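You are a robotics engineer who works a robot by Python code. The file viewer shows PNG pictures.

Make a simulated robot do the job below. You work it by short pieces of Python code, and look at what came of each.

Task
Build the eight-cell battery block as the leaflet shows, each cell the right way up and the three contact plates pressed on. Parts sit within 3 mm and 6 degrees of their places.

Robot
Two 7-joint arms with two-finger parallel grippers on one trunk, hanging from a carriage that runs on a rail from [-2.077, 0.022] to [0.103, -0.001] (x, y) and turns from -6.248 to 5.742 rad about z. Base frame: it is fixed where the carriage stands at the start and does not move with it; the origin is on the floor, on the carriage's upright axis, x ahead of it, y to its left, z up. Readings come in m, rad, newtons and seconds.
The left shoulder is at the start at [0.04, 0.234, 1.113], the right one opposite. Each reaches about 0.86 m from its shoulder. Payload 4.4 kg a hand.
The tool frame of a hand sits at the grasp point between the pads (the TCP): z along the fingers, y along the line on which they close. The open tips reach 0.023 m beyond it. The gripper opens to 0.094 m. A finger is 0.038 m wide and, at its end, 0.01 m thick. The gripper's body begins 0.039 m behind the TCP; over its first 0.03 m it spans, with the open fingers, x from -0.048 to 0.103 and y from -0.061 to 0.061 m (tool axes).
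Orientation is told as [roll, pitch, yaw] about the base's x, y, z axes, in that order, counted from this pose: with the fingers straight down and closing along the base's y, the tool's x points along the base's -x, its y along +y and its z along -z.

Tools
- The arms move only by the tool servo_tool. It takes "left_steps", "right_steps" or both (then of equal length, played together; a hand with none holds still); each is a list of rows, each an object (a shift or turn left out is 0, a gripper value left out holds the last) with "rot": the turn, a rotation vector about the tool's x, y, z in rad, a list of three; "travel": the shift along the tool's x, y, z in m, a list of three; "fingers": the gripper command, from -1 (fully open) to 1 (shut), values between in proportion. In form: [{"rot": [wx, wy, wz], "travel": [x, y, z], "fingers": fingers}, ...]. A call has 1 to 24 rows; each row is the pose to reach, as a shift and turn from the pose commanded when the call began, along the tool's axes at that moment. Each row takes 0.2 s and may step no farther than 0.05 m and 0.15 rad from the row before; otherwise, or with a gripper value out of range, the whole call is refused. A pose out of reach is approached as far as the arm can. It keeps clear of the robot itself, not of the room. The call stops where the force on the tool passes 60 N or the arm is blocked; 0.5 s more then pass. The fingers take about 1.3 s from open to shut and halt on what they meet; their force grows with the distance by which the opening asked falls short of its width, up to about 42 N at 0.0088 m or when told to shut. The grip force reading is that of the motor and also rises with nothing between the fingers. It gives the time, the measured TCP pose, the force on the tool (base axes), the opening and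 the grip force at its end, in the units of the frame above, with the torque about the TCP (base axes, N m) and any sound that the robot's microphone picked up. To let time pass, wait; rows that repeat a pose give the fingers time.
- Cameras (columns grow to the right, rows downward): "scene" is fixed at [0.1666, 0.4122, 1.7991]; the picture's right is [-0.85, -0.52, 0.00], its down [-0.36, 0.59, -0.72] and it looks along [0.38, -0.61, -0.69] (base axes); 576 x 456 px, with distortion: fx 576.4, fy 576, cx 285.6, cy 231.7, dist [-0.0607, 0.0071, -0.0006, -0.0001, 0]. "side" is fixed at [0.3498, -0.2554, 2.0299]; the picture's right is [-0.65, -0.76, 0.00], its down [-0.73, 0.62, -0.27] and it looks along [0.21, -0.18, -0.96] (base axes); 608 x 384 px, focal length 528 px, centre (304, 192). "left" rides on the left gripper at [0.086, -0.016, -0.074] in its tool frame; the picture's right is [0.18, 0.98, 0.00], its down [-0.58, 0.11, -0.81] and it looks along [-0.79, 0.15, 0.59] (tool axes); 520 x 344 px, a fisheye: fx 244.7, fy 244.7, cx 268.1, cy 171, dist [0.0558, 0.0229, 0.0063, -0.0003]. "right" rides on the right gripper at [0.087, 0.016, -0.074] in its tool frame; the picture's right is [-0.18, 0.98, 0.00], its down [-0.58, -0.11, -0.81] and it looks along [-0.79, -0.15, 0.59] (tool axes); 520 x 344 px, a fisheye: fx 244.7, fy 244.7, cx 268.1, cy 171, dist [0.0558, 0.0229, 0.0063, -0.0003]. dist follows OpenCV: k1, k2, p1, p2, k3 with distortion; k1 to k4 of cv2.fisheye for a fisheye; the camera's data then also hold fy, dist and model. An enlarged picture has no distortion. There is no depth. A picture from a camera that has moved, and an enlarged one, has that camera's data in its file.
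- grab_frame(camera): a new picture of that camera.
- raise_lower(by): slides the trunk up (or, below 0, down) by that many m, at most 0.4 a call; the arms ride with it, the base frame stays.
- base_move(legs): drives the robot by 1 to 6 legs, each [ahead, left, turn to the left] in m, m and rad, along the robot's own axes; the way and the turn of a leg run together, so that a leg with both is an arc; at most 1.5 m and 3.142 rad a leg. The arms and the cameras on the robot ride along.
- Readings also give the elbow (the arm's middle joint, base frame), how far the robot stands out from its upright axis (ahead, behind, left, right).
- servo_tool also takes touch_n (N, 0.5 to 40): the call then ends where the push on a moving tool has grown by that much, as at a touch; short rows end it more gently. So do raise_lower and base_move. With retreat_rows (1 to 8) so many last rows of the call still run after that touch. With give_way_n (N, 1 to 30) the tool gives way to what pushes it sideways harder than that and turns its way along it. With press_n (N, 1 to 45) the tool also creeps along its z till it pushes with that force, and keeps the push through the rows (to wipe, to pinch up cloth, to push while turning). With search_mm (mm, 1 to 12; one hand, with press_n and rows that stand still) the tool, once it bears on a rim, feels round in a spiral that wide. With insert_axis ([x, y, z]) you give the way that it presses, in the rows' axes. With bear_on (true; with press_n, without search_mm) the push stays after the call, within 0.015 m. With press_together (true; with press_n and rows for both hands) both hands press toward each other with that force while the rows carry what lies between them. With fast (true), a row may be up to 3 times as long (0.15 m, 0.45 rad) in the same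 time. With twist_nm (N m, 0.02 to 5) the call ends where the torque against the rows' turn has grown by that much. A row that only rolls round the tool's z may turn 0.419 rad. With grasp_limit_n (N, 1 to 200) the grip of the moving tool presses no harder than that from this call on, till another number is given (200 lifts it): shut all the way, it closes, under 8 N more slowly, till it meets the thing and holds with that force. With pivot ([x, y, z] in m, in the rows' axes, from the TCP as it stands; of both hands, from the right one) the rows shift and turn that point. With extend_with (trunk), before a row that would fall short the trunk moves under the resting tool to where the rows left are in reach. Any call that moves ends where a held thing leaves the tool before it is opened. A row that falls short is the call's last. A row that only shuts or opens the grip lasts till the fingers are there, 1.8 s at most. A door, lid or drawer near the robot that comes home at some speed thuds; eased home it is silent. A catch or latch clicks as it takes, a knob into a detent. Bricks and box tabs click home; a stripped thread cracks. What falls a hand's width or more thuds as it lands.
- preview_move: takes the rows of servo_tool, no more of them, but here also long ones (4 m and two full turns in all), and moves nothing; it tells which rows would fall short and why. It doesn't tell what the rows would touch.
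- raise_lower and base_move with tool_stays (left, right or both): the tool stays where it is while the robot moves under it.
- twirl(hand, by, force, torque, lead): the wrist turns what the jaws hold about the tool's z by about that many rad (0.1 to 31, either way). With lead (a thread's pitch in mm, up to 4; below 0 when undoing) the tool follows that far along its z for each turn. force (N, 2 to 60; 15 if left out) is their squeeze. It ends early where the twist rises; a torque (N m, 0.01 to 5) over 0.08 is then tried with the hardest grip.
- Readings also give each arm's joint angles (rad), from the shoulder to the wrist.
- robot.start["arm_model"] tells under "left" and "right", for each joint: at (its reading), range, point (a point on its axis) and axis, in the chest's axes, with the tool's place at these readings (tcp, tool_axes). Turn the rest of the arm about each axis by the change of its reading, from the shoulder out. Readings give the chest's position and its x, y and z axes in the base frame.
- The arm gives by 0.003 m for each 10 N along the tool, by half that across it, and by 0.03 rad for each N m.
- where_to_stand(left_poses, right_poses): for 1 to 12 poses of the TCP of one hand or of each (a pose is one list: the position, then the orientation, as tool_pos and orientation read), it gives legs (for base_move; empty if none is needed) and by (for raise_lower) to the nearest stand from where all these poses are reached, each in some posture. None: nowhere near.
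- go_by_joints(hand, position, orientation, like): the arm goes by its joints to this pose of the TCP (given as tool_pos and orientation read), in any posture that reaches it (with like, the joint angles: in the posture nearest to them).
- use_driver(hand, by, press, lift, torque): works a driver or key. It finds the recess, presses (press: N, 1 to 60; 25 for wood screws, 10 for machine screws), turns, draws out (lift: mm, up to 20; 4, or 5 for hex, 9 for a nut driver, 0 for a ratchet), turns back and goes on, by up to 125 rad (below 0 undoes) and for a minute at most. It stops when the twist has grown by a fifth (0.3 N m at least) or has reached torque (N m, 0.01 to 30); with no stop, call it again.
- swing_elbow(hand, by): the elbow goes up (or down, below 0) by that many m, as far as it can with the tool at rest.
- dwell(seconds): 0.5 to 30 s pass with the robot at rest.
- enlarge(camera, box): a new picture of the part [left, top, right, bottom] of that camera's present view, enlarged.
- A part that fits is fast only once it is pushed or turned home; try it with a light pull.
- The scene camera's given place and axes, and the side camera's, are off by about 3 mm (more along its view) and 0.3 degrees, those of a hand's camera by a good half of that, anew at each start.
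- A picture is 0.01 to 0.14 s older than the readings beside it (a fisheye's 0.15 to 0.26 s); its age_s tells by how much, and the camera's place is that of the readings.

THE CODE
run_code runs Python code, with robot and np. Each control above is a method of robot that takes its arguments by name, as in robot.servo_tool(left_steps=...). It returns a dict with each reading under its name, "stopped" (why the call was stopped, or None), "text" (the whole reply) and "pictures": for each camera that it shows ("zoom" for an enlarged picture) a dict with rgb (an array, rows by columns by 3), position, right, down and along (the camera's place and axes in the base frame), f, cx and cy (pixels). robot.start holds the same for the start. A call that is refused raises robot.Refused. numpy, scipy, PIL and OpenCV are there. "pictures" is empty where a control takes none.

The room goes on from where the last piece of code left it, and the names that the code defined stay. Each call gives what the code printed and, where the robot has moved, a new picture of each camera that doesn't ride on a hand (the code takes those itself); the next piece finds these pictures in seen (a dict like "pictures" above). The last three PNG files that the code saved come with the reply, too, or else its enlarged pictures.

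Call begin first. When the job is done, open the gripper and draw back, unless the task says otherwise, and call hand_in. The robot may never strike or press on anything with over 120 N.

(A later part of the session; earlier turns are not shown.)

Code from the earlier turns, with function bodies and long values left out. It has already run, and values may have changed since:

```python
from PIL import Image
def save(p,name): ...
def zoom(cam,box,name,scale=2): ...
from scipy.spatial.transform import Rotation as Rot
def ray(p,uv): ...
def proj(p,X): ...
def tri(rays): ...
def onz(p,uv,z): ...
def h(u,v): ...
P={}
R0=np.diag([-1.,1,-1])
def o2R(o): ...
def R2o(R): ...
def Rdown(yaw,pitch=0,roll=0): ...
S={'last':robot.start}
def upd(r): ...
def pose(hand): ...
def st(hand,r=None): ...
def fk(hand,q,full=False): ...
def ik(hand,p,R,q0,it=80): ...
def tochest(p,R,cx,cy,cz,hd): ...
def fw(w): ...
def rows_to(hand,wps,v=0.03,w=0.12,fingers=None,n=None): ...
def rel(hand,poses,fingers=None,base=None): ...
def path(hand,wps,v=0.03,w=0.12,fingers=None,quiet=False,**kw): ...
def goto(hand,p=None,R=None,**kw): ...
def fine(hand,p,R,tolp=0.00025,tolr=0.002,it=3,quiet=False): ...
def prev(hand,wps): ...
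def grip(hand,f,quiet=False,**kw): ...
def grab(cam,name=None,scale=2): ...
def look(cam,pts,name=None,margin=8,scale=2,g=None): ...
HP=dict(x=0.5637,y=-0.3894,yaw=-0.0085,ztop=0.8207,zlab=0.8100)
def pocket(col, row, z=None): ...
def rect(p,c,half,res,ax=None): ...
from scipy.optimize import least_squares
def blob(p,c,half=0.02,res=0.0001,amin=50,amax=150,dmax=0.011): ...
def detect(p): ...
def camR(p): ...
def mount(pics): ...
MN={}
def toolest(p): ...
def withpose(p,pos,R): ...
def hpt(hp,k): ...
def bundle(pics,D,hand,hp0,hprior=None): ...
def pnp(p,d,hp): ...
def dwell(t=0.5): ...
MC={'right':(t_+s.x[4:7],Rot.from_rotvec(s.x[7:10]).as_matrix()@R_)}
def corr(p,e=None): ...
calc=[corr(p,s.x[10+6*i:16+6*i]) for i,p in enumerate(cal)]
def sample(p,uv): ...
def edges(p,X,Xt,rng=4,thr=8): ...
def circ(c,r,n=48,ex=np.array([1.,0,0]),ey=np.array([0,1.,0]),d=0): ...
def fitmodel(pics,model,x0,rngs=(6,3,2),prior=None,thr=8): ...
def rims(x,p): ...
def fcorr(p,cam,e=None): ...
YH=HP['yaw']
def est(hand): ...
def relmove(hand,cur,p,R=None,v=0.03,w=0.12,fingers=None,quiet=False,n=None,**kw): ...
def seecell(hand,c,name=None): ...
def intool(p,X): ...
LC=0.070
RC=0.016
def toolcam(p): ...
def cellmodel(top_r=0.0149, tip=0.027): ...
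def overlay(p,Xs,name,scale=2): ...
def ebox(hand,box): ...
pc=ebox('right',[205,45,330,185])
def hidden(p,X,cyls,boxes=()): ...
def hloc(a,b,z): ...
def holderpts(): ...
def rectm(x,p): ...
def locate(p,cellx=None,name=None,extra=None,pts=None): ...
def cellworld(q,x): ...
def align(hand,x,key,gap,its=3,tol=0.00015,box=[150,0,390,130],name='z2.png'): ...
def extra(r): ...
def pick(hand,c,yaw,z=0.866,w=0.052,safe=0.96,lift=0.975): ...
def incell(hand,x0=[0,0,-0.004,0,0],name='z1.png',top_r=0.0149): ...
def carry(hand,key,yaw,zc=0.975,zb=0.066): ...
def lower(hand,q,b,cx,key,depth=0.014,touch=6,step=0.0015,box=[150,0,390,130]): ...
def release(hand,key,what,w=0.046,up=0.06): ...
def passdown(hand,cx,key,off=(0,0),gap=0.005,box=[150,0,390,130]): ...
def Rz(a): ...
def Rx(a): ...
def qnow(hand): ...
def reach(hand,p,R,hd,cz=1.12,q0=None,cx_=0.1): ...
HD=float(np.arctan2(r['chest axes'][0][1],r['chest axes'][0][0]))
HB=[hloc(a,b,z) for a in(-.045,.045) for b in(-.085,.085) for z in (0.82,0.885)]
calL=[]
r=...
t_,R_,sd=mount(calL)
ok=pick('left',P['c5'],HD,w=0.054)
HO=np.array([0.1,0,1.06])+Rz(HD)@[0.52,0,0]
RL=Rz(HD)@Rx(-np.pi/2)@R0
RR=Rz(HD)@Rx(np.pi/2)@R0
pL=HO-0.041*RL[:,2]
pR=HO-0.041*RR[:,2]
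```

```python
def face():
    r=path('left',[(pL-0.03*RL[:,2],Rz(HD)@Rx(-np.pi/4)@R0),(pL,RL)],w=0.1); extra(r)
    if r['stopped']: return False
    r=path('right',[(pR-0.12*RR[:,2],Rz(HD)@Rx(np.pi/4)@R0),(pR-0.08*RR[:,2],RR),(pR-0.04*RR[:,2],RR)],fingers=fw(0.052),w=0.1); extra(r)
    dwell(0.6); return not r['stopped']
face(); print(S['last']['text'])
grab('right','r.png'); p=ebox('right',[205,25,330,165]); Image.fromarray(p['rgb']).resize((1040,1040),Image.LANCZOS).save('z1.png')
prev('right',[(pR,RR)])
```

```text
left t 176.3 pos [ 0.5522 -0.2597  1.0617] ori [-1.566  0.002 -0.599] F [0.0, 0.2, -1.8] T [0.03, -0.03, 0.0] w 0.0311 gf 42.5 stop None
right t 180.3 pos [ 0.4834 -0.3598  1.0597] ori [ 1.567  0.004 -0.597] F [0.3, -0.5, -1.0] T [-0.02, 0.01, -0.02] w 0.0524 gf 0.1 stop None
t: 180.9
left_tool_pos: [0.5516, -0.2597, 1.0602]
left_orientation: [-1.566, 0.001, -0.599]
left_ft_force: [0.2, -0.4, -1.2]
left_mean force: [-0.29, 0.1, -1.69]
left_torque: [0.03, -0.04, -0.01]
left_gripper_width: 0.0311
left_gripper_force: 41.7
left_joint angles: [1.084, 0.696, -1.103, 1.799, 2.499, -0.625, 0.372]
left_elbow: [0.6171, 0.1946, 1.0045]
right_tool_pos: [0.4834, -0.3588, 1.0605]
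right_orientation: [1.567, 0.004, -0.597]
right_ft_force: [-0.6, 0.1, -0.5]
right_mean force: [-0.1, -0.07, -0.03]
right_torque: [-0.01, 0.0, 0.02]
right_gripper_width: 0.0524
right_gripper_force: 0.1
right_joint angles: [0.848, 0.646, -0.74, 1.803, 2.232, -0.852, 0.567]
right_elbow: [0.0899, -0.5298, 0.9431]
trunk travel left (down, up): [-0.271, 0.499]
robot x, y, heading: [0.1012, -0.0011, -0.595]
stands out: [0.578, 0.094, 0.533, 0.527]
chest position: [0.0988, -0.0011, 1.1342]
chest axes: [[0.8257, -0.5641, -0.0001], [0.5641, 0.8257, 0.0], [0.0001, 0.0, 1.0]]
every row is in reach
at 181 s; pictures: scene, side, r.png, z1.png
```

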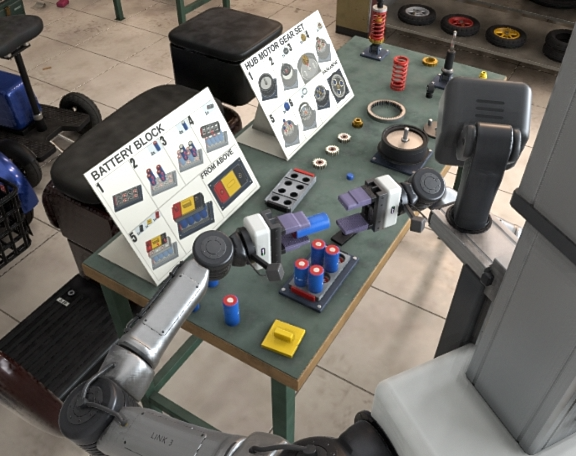

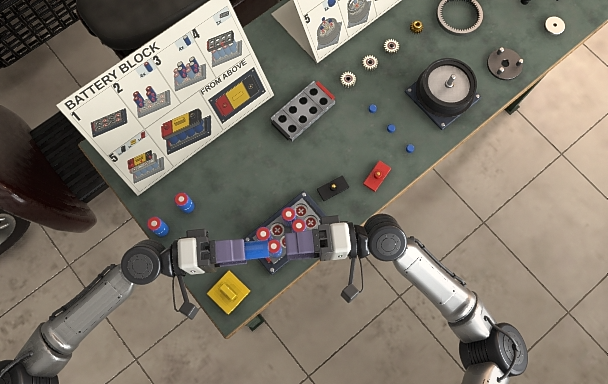

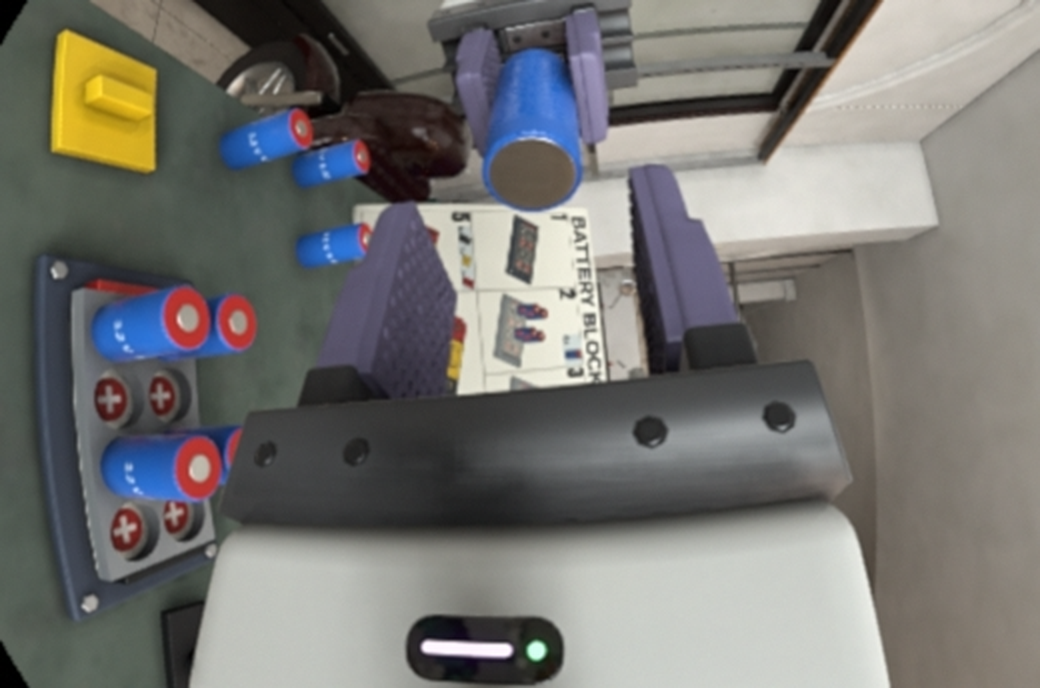

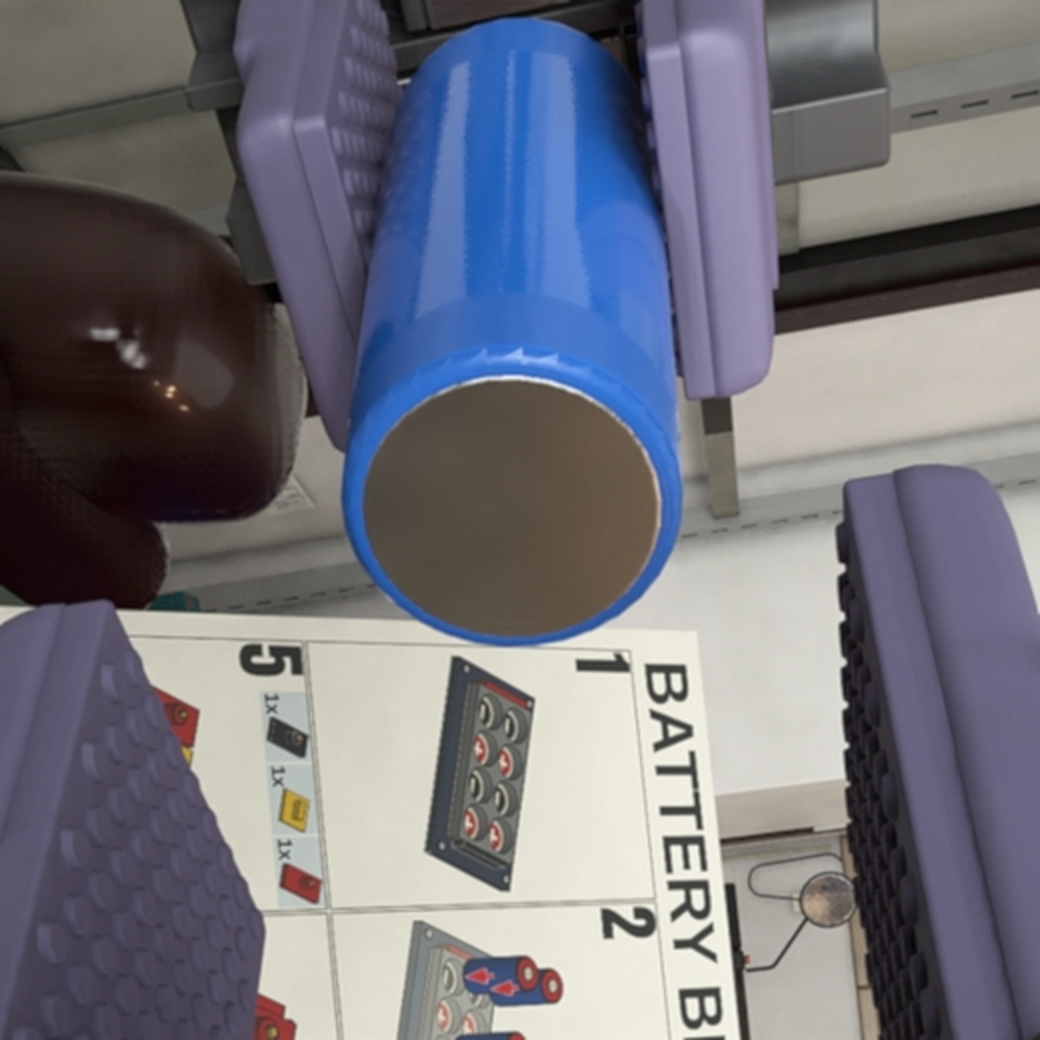

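```python
def cellmodel2(disc=None,s0=0.004):
    def m(x,p):
        t=np.array(x[:3]); a=np.array([x[3],x[4],1.]); a/=np.linalg.norm(a); rd=disc or x[5]
        cam=np.array(p['position']); d=cam-t; d-=a*(d@a); D=np.linalg.norm(d); ex=d/D; ey=np.cross(a,ex)
        th=np.arccos(RC/D); X=[];Xt=[]
        for sg in(-1,1):
            o=RC*(np.cos(th)*ex+sg*np.sin(th)*ey)
            for s_ in np.linspace(s0,LC-0.004,30): X.append(t+a*s_+o);Xt.append(t+a*(s_+0.001)+o)
        def ring(s_,r,phs):
            for ph in phs:
                f=lambda q:t+a*s_+r*(np.cos(q)*ex+np.sin(q)*ey)
                X.append(f(ph));Xt.append(f(ph+0.02))
        ring(LC-0.00085,RC-0.0001,np.linspace(-1.1,1.1,25))
        ring(0.0001,rd,np.linspace(0,2*np.pi,40,endpoint=False))
        return np.array(X),np.array(Xt)
    return m
def predict():
    pl,Rl=pose('left'); pr,Rr=pose('right'); t=Rr.T@(pl+Rl@[0,0,0.066]-pr); a=Rr.T@(-Rl[:,2]); return np.r_[t,a[0]/a[2],a[1]/a[2]]
x0=predict(); print(x0*1000)
q=toolcam(p); m=cellmodel2()
x,res,n=fitmodel([q],m,np.r_[x0,0.014],rngs=(12,5,2),prior=[.003,.003,.003,.02,.02,.002]); print(x*1000,res,n)
overlay(q,[proj(q,m(x,q)[0])],'z1.png')
def toolstep(hand,x,zt,rot=True,**kw):
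    """move so that the cell's near end centre comes to (0,-0.00045,zt) of the tool, axis along z"""
    a=np.array([x[3],x[4],1.]); a/=np.linalg.norm(a)
    dR=Rot.from_rotvec(np.cross([0,0,1.],a)).as_matrix() if rot else np.eye(3)
    tr=x[:3]-dR@[0,-0.00045,zt]
    return relmove(hand,(np.zeros(3),np.eye(3)),tr,dR,v=0.008,quiet=True,**kw)
r=toolstep('right',x,0.016,rot=False,touch_n=4); extra(r); dwell(0.6)
p=ebox('right',[205,35,330,175]); q=toolcam(p)
x,res,n=fitmodel([q],m,np.r_[0,0,0.016,x[3:]],rngs=(12,5,2),prior=[.003,.003,.003,.02,.02,.002]); print(x*1000,res,n,predict()*1000)
overlay(q,[proj(q,m(x,q)[0])],'z2.png')
zoom('side',[235,215,325,275],'z3.png');
```

```text
[-0.5629 -0.4082 54.3007 -1.9856  8.6009]
[-0.6991 -0.9234 52.6753  3.465  14.0467 14.0645] 0.34708104981912136 113
[ 2.4017  0.339  17.458   3.9695 15.0814 14.2719] 0.4395882911117404 108 [ 3.5658  0.543  19.4509 -1.9856  8.6009]
at 183 s; pictures: scene, side, z1.png, z2.png, z3.png
```

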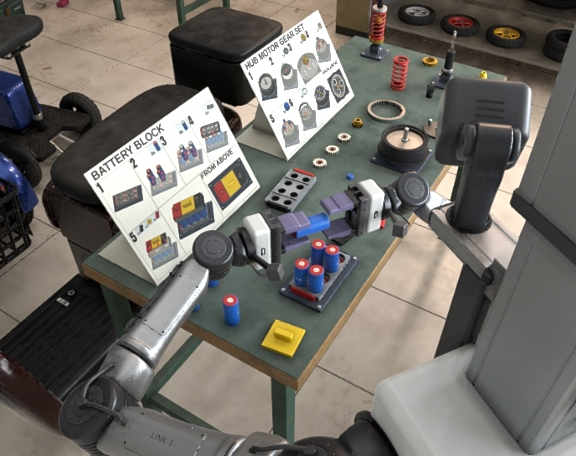

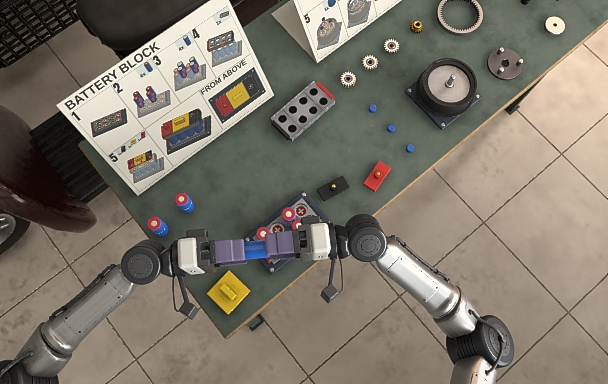

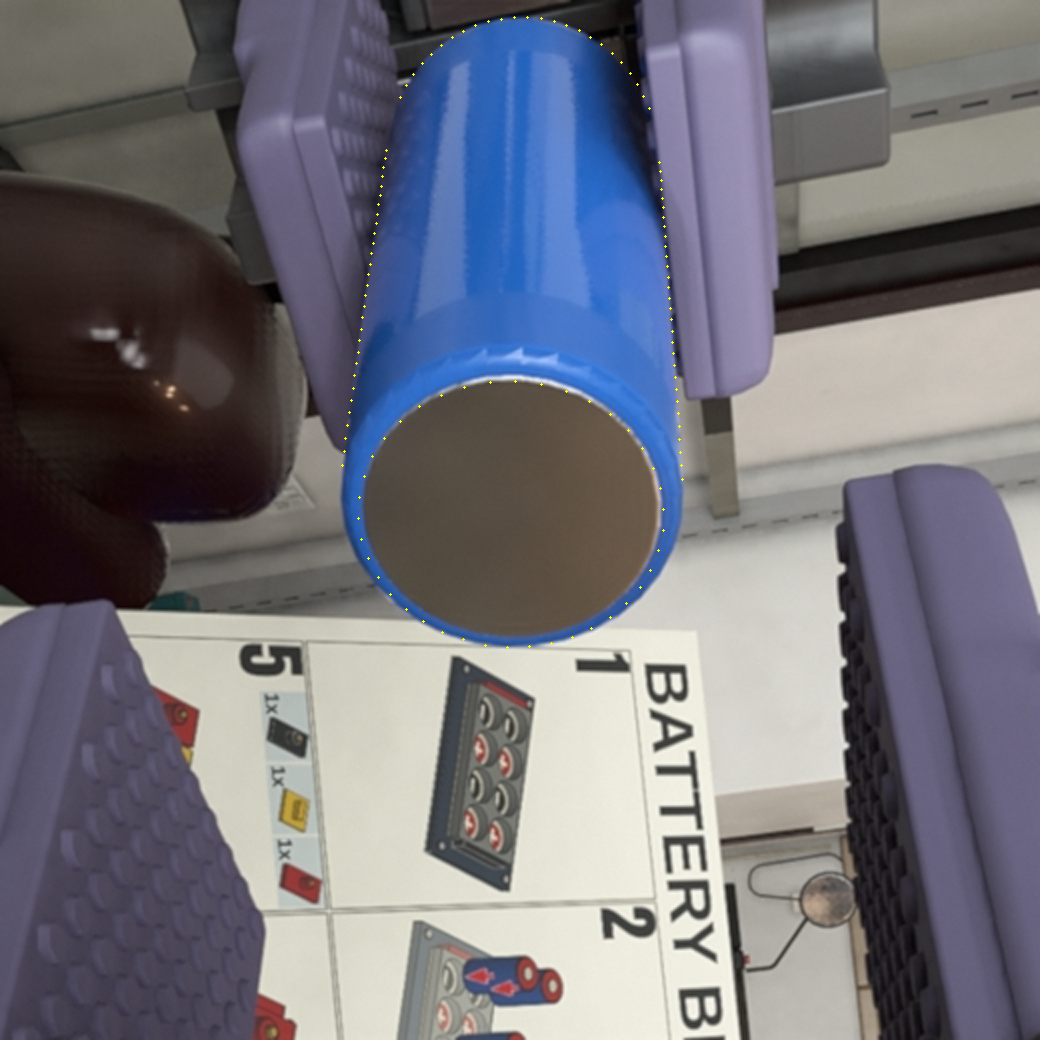

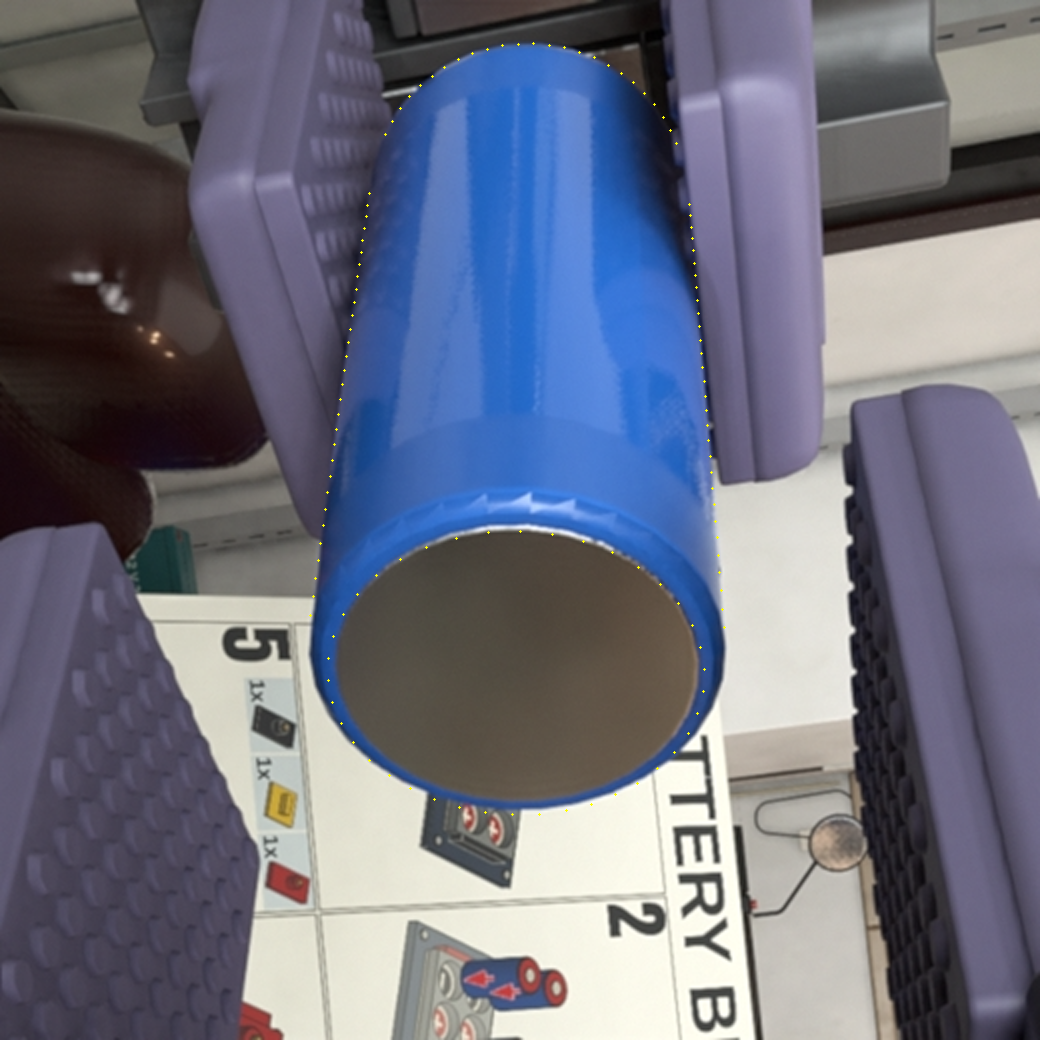

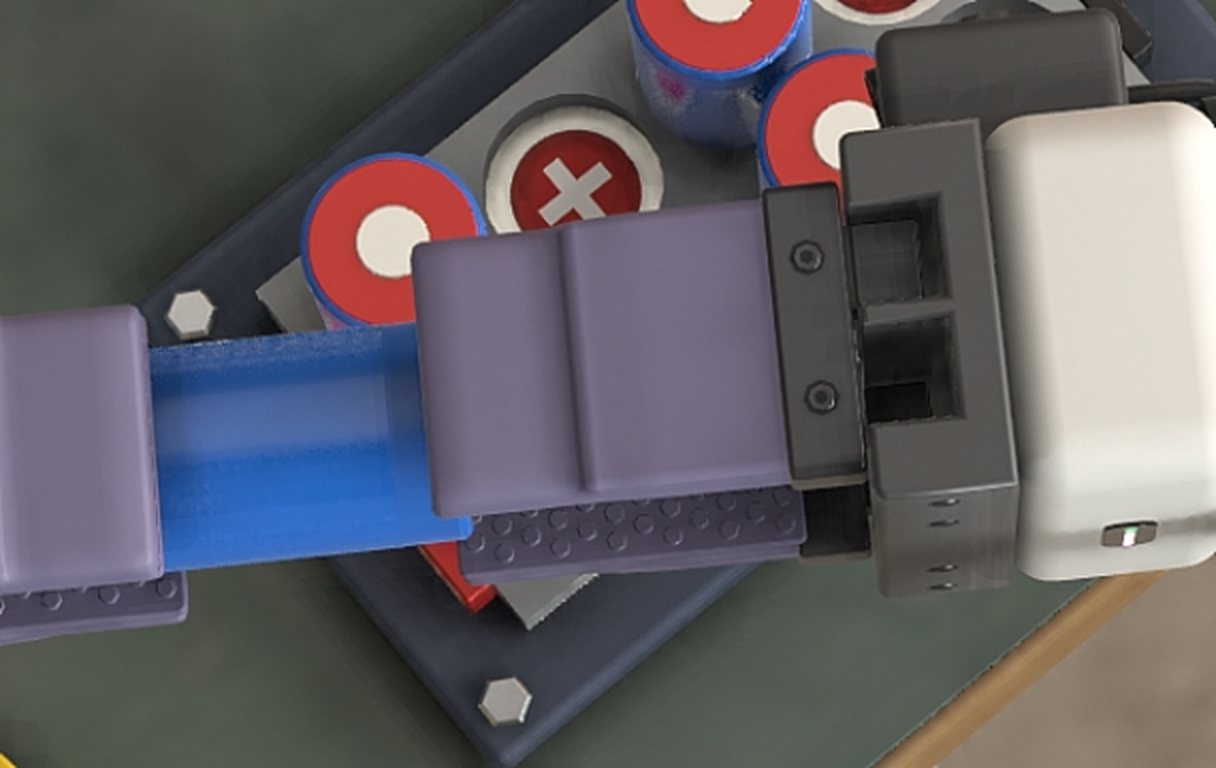

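```python
def edges_s(p,X,Xt,sign,rng,thr=0.08):
    U=proj(p,X); T=proj(p,Xt)-U; T/=np.linalg.norm(T,axis=1,keepdims=True); N=np.stack([-T[:,1],T[:,0]],1)
    sg=np.arange(-rng-1,rng+1.01,0.25)
    prof=np.mean([sample(p,U[:,None]+sg[None,:,None]*N[:,None]+k*T[:,None]) for k in(-1,0,1)],0)
    br=prof[...,2]-prof[...,0]; s_=sign(U,N)[:,None]
    gr=np.nan_to_num(s_*(br[:,4:]-br[:,:-4])); sc=sg[2:-2]
    off=np.zeros(len(U));ok=np.zeros(len(U),bool)
    for i in range(len(U)):
        j=np.argmax(gr[i]); a,b=max(0,j-6),min(len(sc),j+7); wv=np.maximum(gr[i,a:b]-0.4*gr[i,j],0)+1e-9
        off[i]=(wv*sc[a:b]).sum()/wv.sum(); ok[i]=gr[i,j]>8 and 1<j<len(sc)-2
    return U+off[:,None]*N,N,ok
def cellpts(x,p,rd,s0):
    t=np.array(x[:3]); a=np.array([x[3],x[4],1.]); a/=np.linalg.norm(a)
    cam=np.array(p['position']); d=cam-t; d-=a*(d@a); D=np.linalg.norm(d); ex=d/D; ey=np.cross(a,ex)
    th=np.arccos(RC/D); X=[];Xt=[];Bl=[]
    for sg in(-1,1):
        o=(RC-0.00004)*(np.cos(th)*ex+sg*np.sin(th)*ey)
        for s_ in np.linspace(s0,LC-0.004,30): X.append(t+a*s_+o);Xt.append(t+a*(s_+0.001)+o);Bl.append(t+a*s_+0.8*o)
    def ring(s_,r,phs,ds,dr):
        for ph in phs:
            f=lambda q,s_,r:t+a*s_+r*(np.cos(q)*ex+np.sin(q)*ey)
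            X.append(f(ph,s_,r));Xt.append(f(ph+0.02,s_,r));Bl.append(f(ph,s_+ds,r+dr))
    ring(LC-0.00085,RC-0.0001,np.linspace(-1.1,1.1,25),-0.002,-0.001)
    ring(0.0002,rd,np.linspace(0,2*np.pi,48,endpoint=False),0,0.001)
    return np.array(X),np.array(Xt),np.array(Bl)
def fitcell(p,x0,rd=None,s0=0.004,name='z1.png',rngs=(14,6,3),prior=(.003,.003,.003,.02,.02)):
    q=toolcam(p); x=np.r_[x0[:5],rd or 0.0138]; xi=x.copy(); pr=np.r_[prior,1e-6 if rd else 0.002]
    for rng in rngs:
        X,Xt,Bl=cellpts(x,q,x[5],s0); B=proj(q,Bl)
        U,N,ok=edges_s(q,X,Xt,lambda U,N:np.sign(((B-U)*N).sum(1)),rng)
        f=lambda y:np.r_[((proj(q,cellpts(y,q,y[5],s0)[0])-U)*N).sum(1)[ok],(y-xi)/pr*0.3]
        s=least_squares(f,x,x_scale=1e-3,loss='cauchy',f_scale=0.5); x=s.x
    if name: overlay(q,[proj(q,cellpts(x,q,x[5],s0)[0][ok])],name)
    print('cell',np.round(x*1000,2),round(float(np.median(np.abs(s.fun))),2),int(ok.sum())); return x
x=fitcell(p,predict(),name='z1.png')
x=fitcell(pc,[0,0,-0.0037,0,0],s0=0.04,name='z2.png')
```

```text
cell [ 2.51  0.44 18.41 -5.07 10.81 13.79] 0.21 112
cell [  1.56  -0.23  -4.48 -12.1    0.39  14.43] 0.16 117
at 183 s; pictures: z1.png, z2.png
```

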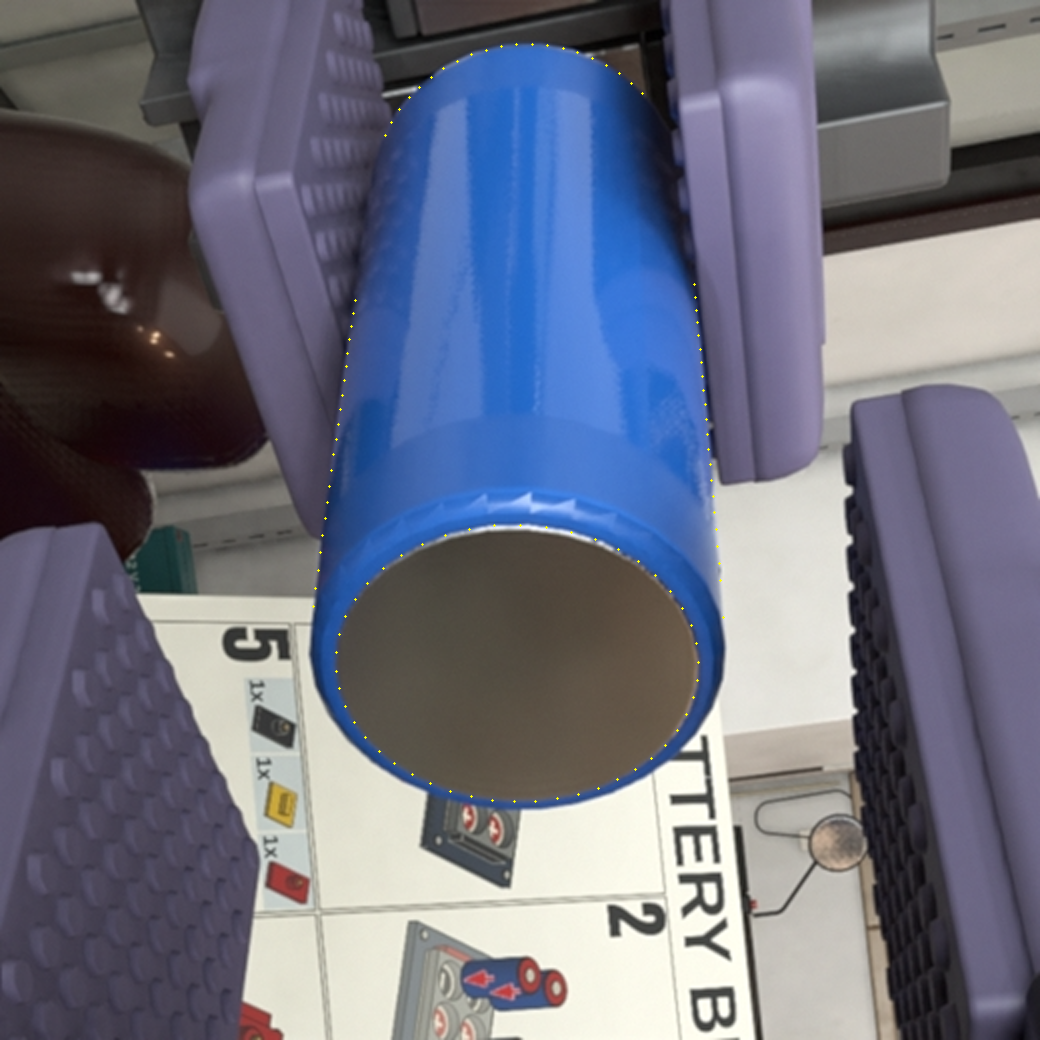

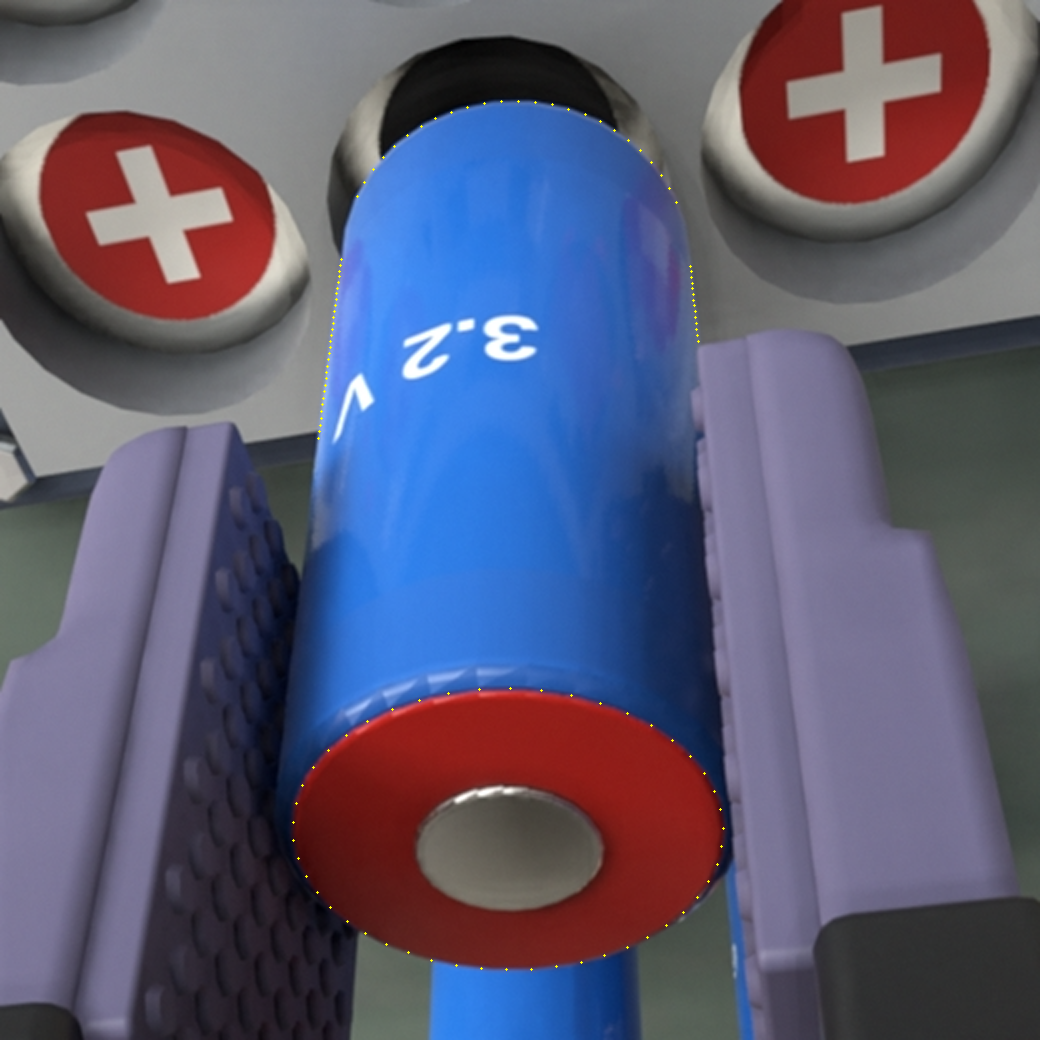

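```python
def wpts(y,p):
    global RC
    old=RC; RC=y[3]
    # cell standing upright: use a flipped frame so that +z runs down the cell
    F=np.diag([1.,-1,-1]); pp=withpose(p,F@p['position'],F@camR(p))
    X,Xt,Bl=cellpts(np.r_[F@y[:3],0,0],pp,y[4],0.004); RC=old
    X=X.copy();Xt=Xt.copy(); X[60:85,2]+=y[5]; Xt[60:85,2]+=y[5]
    return X@F,Xt@F,Bl@F
y=np.r_[0.6335,-0.4017,0.870,0.016,0.0147,0]
use=[calc[i] for i in (0,1,3,4,5,7,8,9)]
for rng in (4,2):
    ob=[]
    for p_ in use:
        X,Xt,Bl=wpts(y,p_); B=proj(p_,Bl); ob.append(edges_s(p_,X,Xt,lambda U,N:np.sign(((B-U)*N).sum(1)),rng))
    f=lambda y:np.concatenate([((proj(p_,wpts(y,p_)[0])-U)*N).sum(1)[ok] for p_,(U,N,ok) in zip(use,ob)])
    s_=least_squares(f,y,x_scale=1e-3,loss='cauchy',f_scale=0.4); y=s_.x; print(y*1000,np.median(np.abs(s_.fun)),len(s_.fun))
zs=zoom('scene',[305,195,365,240],'z3.png')
```

```text
[ 633.9482 -401.6571  869.271    16.1442   14.6843   -0.6742] 0.16891229367986083 887
[ 633.9486 -401.6592  869.2638   16.1443   14.6868   -0.7019] 0.1756753701660705 890
at 183 s; pictures: z3.png
```

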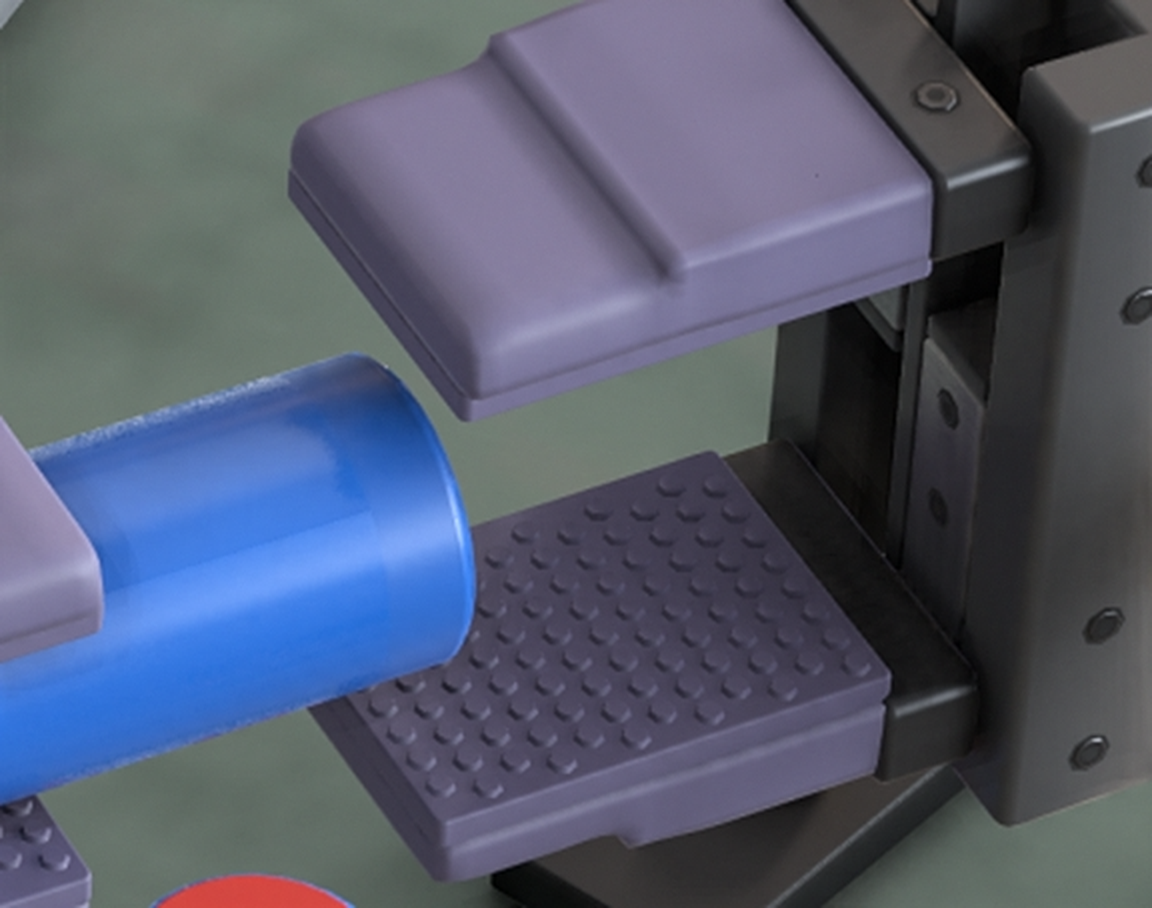

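```python
RCE=0.01614
def cellpts(x,p,rd,s0,far=0.0683,near=0.0002):
    t=np.array(x[:3]); a=np.array([x[3],x[4],1.]); a/=np.linalg.norm(a)
    cam=np.array(p['position']); d=cam-t; d-=a*(d@a); D=np.linalg.norm(d); ex=d/D; ey=np.cross(a,ex)
    th=np.arccos(RCE/D); X=[];Xt=[];Bl=[]
    for sg in(-1,1):
        o=(RCE-0.00004)*(np.cos(th)*ex+sg*np.sin(th)*ey)
        for s_ in np.linspace(s0,LC-0.004,30): X.append(t+a*s_+o);Xt.append(t+a*(s_+0.001)+o);Bl.append(t+a*s_+0.8*o)
    def ring(s_,r,phs,ds,dr):
        for ph in phs:
            f=lambda q,s_,r:t+a*s_+r*(np.cos(q)*ex+np.sin(q)*ey)
            X.append(f(ph,s_,r));Xt.append(f(ph+0.02,s_,r));Bl.append(f(ph,s_+ds,r+dr))
    ring(far,RCE-0.0001,np.linspace(-1.1,1.1,25),-0.002,-0.001)
    ring(near,rd,np.linspace(0,2*np.pi,48,endpoint=False),0,0.001)
    return np.array(X),np.array(Xt),np.array(Bl)
x=fitcell(p,predict(),name=None); print(predict()*1000)
RD=x[5]
CB=[205,35,330,175]
def close_in(zt,x,its=4):
    for i in range(its):
        if abs(x[0])<0.0012 and abs(x[1]+0.00045)<0.0006 and abs(x[2]-zt)<0.0005 and abs(x[4])<0.006 and abs(x[3])<0.01: break
        r=toolstep('right',x,zt,rot=(abs(x[4])>=0.006 or abs(x[3])>=0.01),touch_n=4); extra(r); dwell(0.6)
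        x=fitcell(ebox('right',CB),predict(),rd=RD); print('   kin',predict()*1000)
    return x
x=close_in(0.0155,x)
zoom('side',[235,215,325,275],'z3.png');
```

```text
cell [ 1.66  0.28 19.36  5.21 13.25 13.99] 0.18 112
[ 3.5658  0.543  19.4509 -1.9856  8.6009]
cell [-0.79  0.62 14.99  6.08 -5.94 13.99] 0.2 110
   kin [ 0.5789  0.2928 14.3536 -1.9952 -8.4035]
cell [-0.09 -0.92 15.25  5.82 -6.23 13.99] 0.17 110
   kin [ 1.582   0.7854 14.7671 -1.9952 -8.4035]
cell [ 0.24 -0.77 15.52 -3.06  5.52 13.99] 0.15 112
   kin [  1.7936   0.9634  15.1326 -12.0005   3.605 ]
at 187 s; pictures: scene, side, z1.png, z3.png
```

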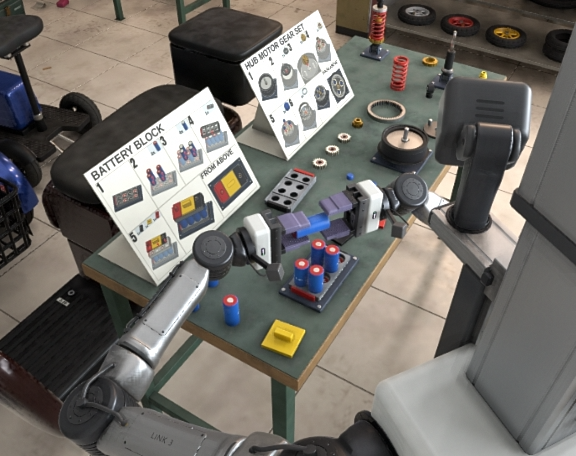

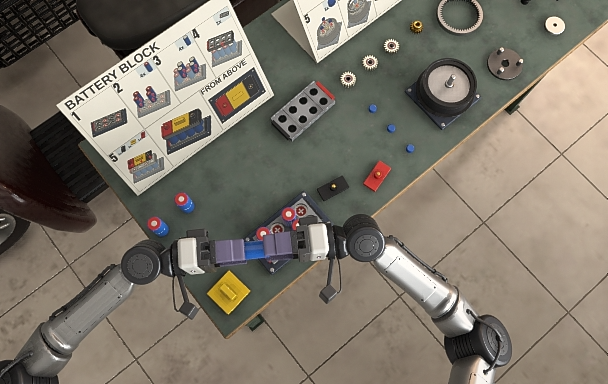

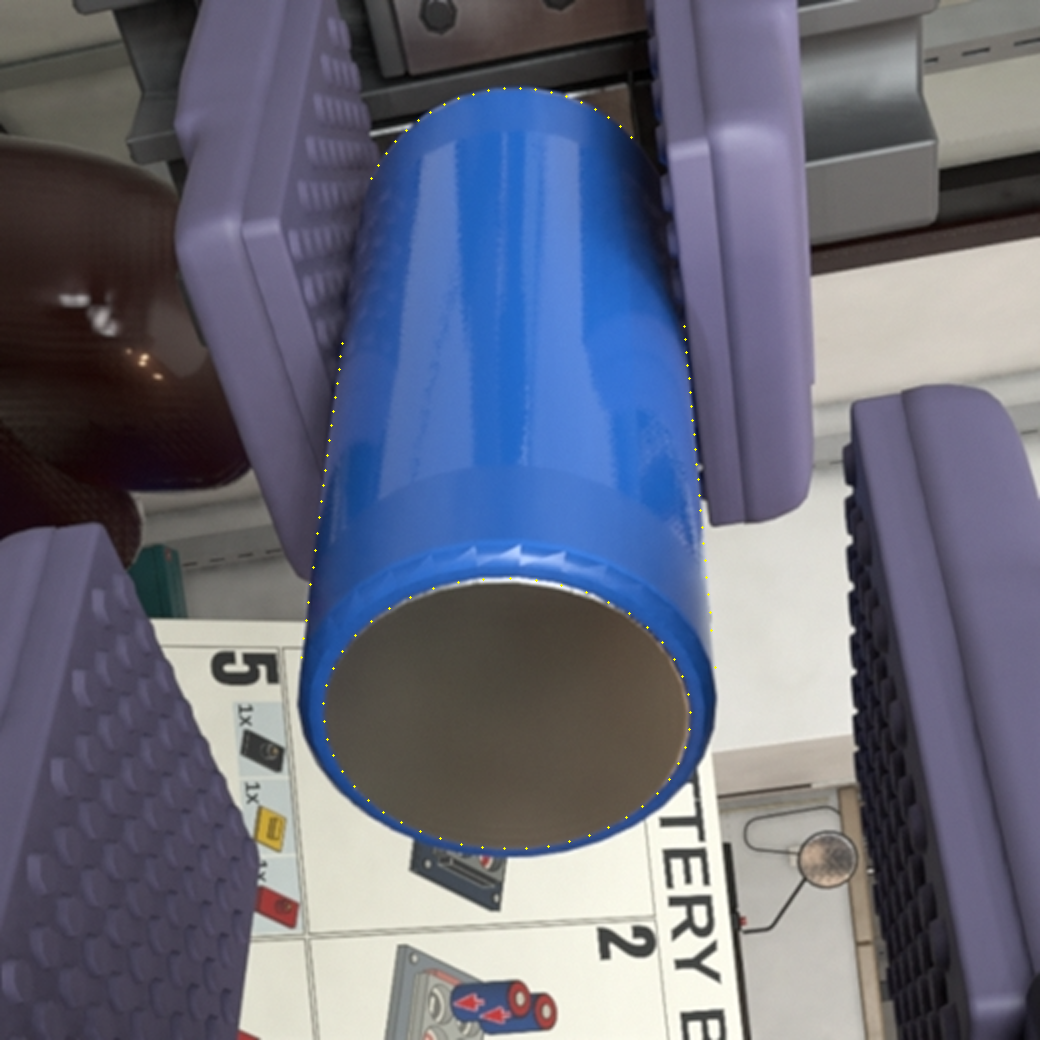

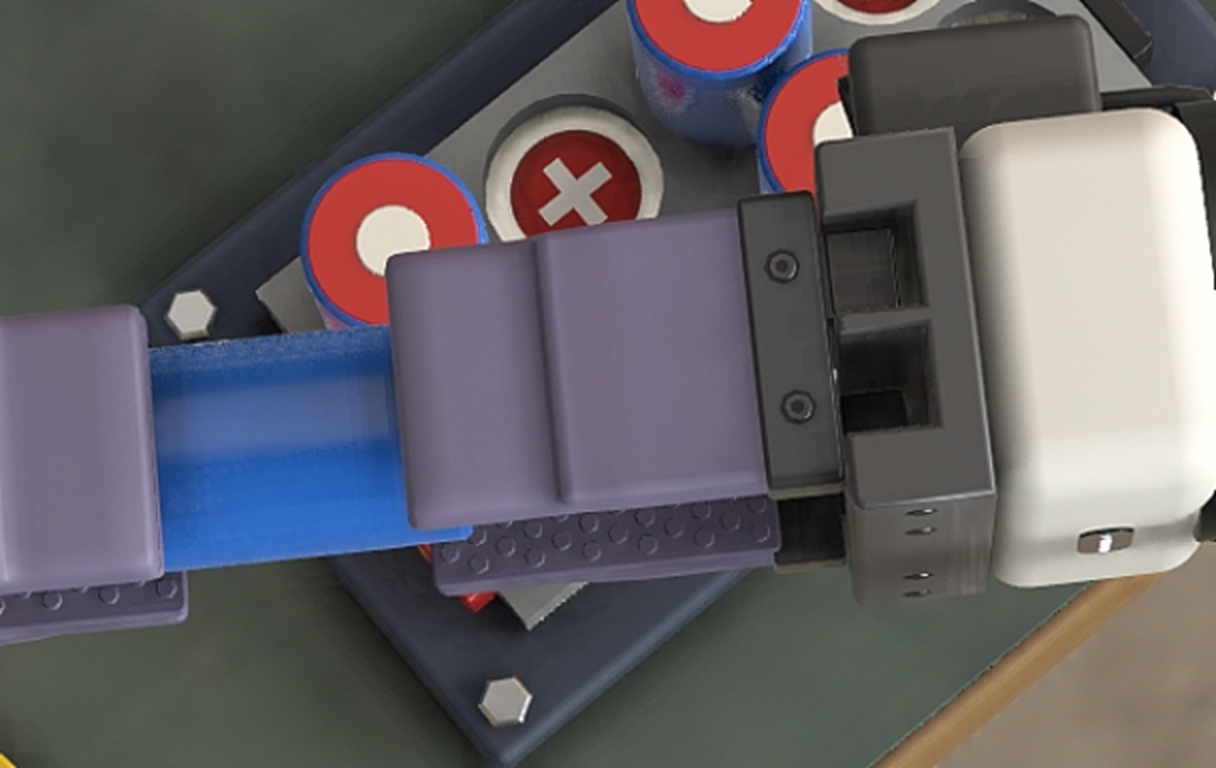

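```python
r=grip('right',1); extra(r); st('left'); dwell(0.6); st('right'); st('left')
x1=fitcell(ebox('right',CB),x,rd=RD,s0=0.014,name=None)
if abs(S['last']['right_gripper_width']-0.031)<0.003:
    r=grip('left',fw(0.038)); extra(r); r=dwell(1.5); st('right'); print(r['right_mean force'],r['left_mean force'])
    x2=fitcell(ebox('right',CB),x1,rd=RD,s0=0.014)
    dwell(3); x2=fitcell(ebox('right',CB),x2,rd=RD,s0=0.014)
```

```text
right t 188.0 pos [ 0.5074 -0.3276  1.0586] ori [ 1.572  0.001 -0.587] F [-0.2, 0.5, 0.4] T [-0.01, 0.01, 0.0] w 0.0312 gf 41.9 stop None
left t 188.0 pos [ 0.5516 -0.2596  1.0602] ori [-1.565  0.    -0.601] F [-0.4, -0.3, -0.8] T [0.05, -0.02, -0.04] w 0.0311 gf 41.7 stop None
right t 188.6 pos [ 0.5074 -0.3277  1.0586] ori [ 1.572  0.001 -0.587] F [0.7, -1.1, 0.2] T [0.03, 0.01, -0.01] w 0.0312 gf 41.9 stop None
left t 188.6 pos [ 0.5516 -0.2596  1.0602] ori [-1.565  0.    -0.601] F [-0.4, 0.4, -0.9] T [0.01, -0.01, 0.03] w 0.0311 gf 42.1 stop None
cell [ 0.21 -0.39 15.49 -3.85  4.97 13.99] 0.16 97
left t 189.5 pos [ 0.5515 -0.2595  1.0604] ori [-1.568 -0.003 -0.6  ] F [-0.8, -0.5, 0.1] T [0.0, -0.03, -0.01] w 0.0384 gf 0.0 stop None
right t 191.0 pos [ 0.5074 -0.3276  1.0584] ori [ 1.57   0.001 -0.587] F [0.0, 0.6, 0.5] T [-0.04, 0.08, 0.0] w 0.0312 gf 42.3 stop None
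[0.23, -0.24, 0.01] [-0.08, 0.07, 0.02]
cell [ 0.19 -0.4  15.52 -3.49  4.05 13.99] 0.18 110
cell [ 0.16 -0.41 15.55 -3.45  3.95 13.99] 0.16 112
at 194 s; pictures: scene, side, z1.png
```

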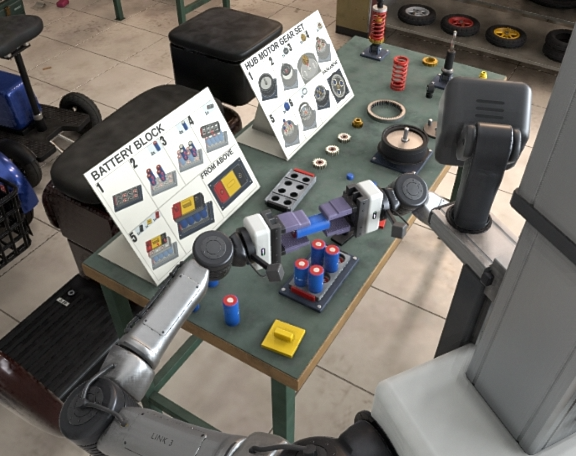

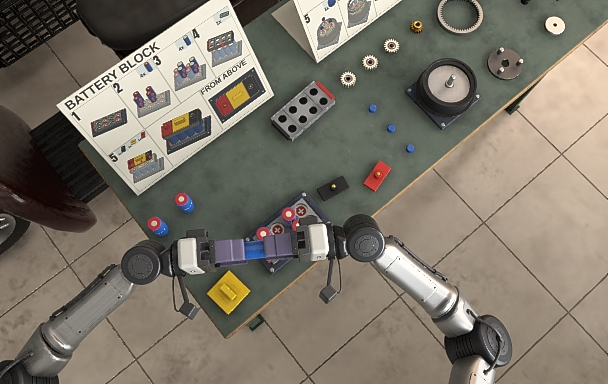

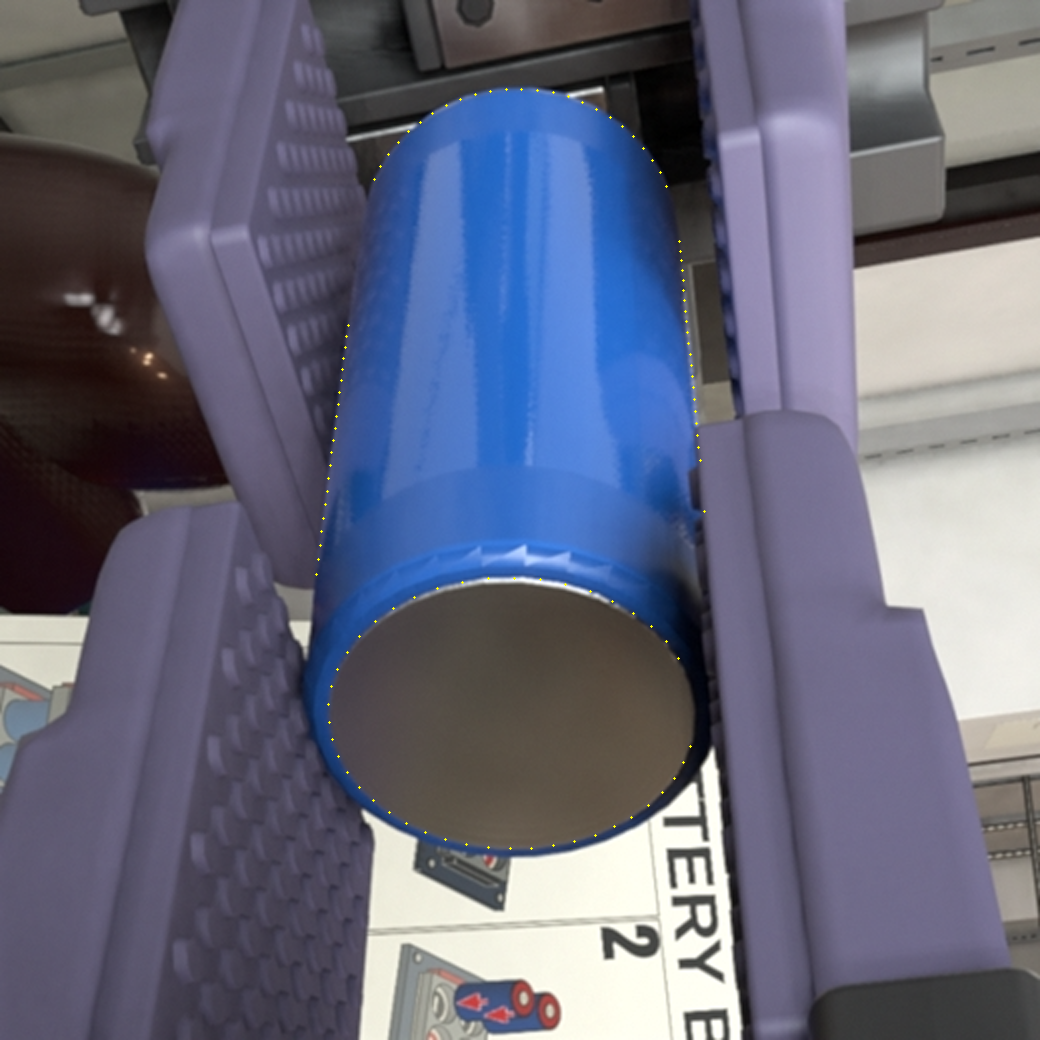

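```python
LPARK=np.array([0.63,-0.10,1.06])
def separate():
    r=grip('left',fw(0.056),quiet=True); extra(r)
    pl,Rl=pose('left')
    r=path('left',[(pl-0.07*Rl[:,2],Rl),(LPARK,Rdown(HD))],v=0.02,w=0.1); extra(r)
    if r['stopped']: return False
    pr,Rr=pose('right')
    r=path('right',[(pr+[0,0,-0.0],Rdown(HD))],w=0.07); extra(r)
    return not r['stopped']
if separate() and carry('right',(3,1),YH,zc=1.0,zb=0.0855+0.004):
    st('right')
    cx=fitcell(ebox('right',CB),x2,rd=RD,s0=0.014)
    q=locate(ebox('right',[150,0,390,130]),cx,'z2.png'); print(q['fit'],cellworld(q,cx)[0]-pocket(3,1,HP['ztop']))
```

```text
left t 199.2 pos [ 0.6304 -0.0985  1.0592] ori [ 0.003 -0.002 -0.601] F [-1.1, -0.2, -0.6] T [0.04, 0.03, -0.02] w 0.0566 gf 0.0 stop None
right t 204.3 pos [ 0.5067 -0.3289  1.0587] ori [ 0.007 -0.002 -0.601] F [-0.6, -0.9, -0.1] T [-0.01, 0.03, 0.01] w 0.0312 gf 42.0 stop None
right t 207.3 pos [ 0.5776 -0.4416  0.9817] ori [ 0.003  0.001 -0.012] F [-0.3, 0.8, 0.4] T [-0.03, -0.01, 0.01] w 0.0312 gf 42.7 stop None
cell [ 0.33 -0.43 15.39 -4.19  5.43 13.99] 0.13 122
(array([-0.23,  0.05,  0.49, -0.55, -0.34, -0.05]), 0.12, 128) [0.0004 0.004  0.0732]
at 207 s; pictures: scene, side, z1.png, z2.png
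```

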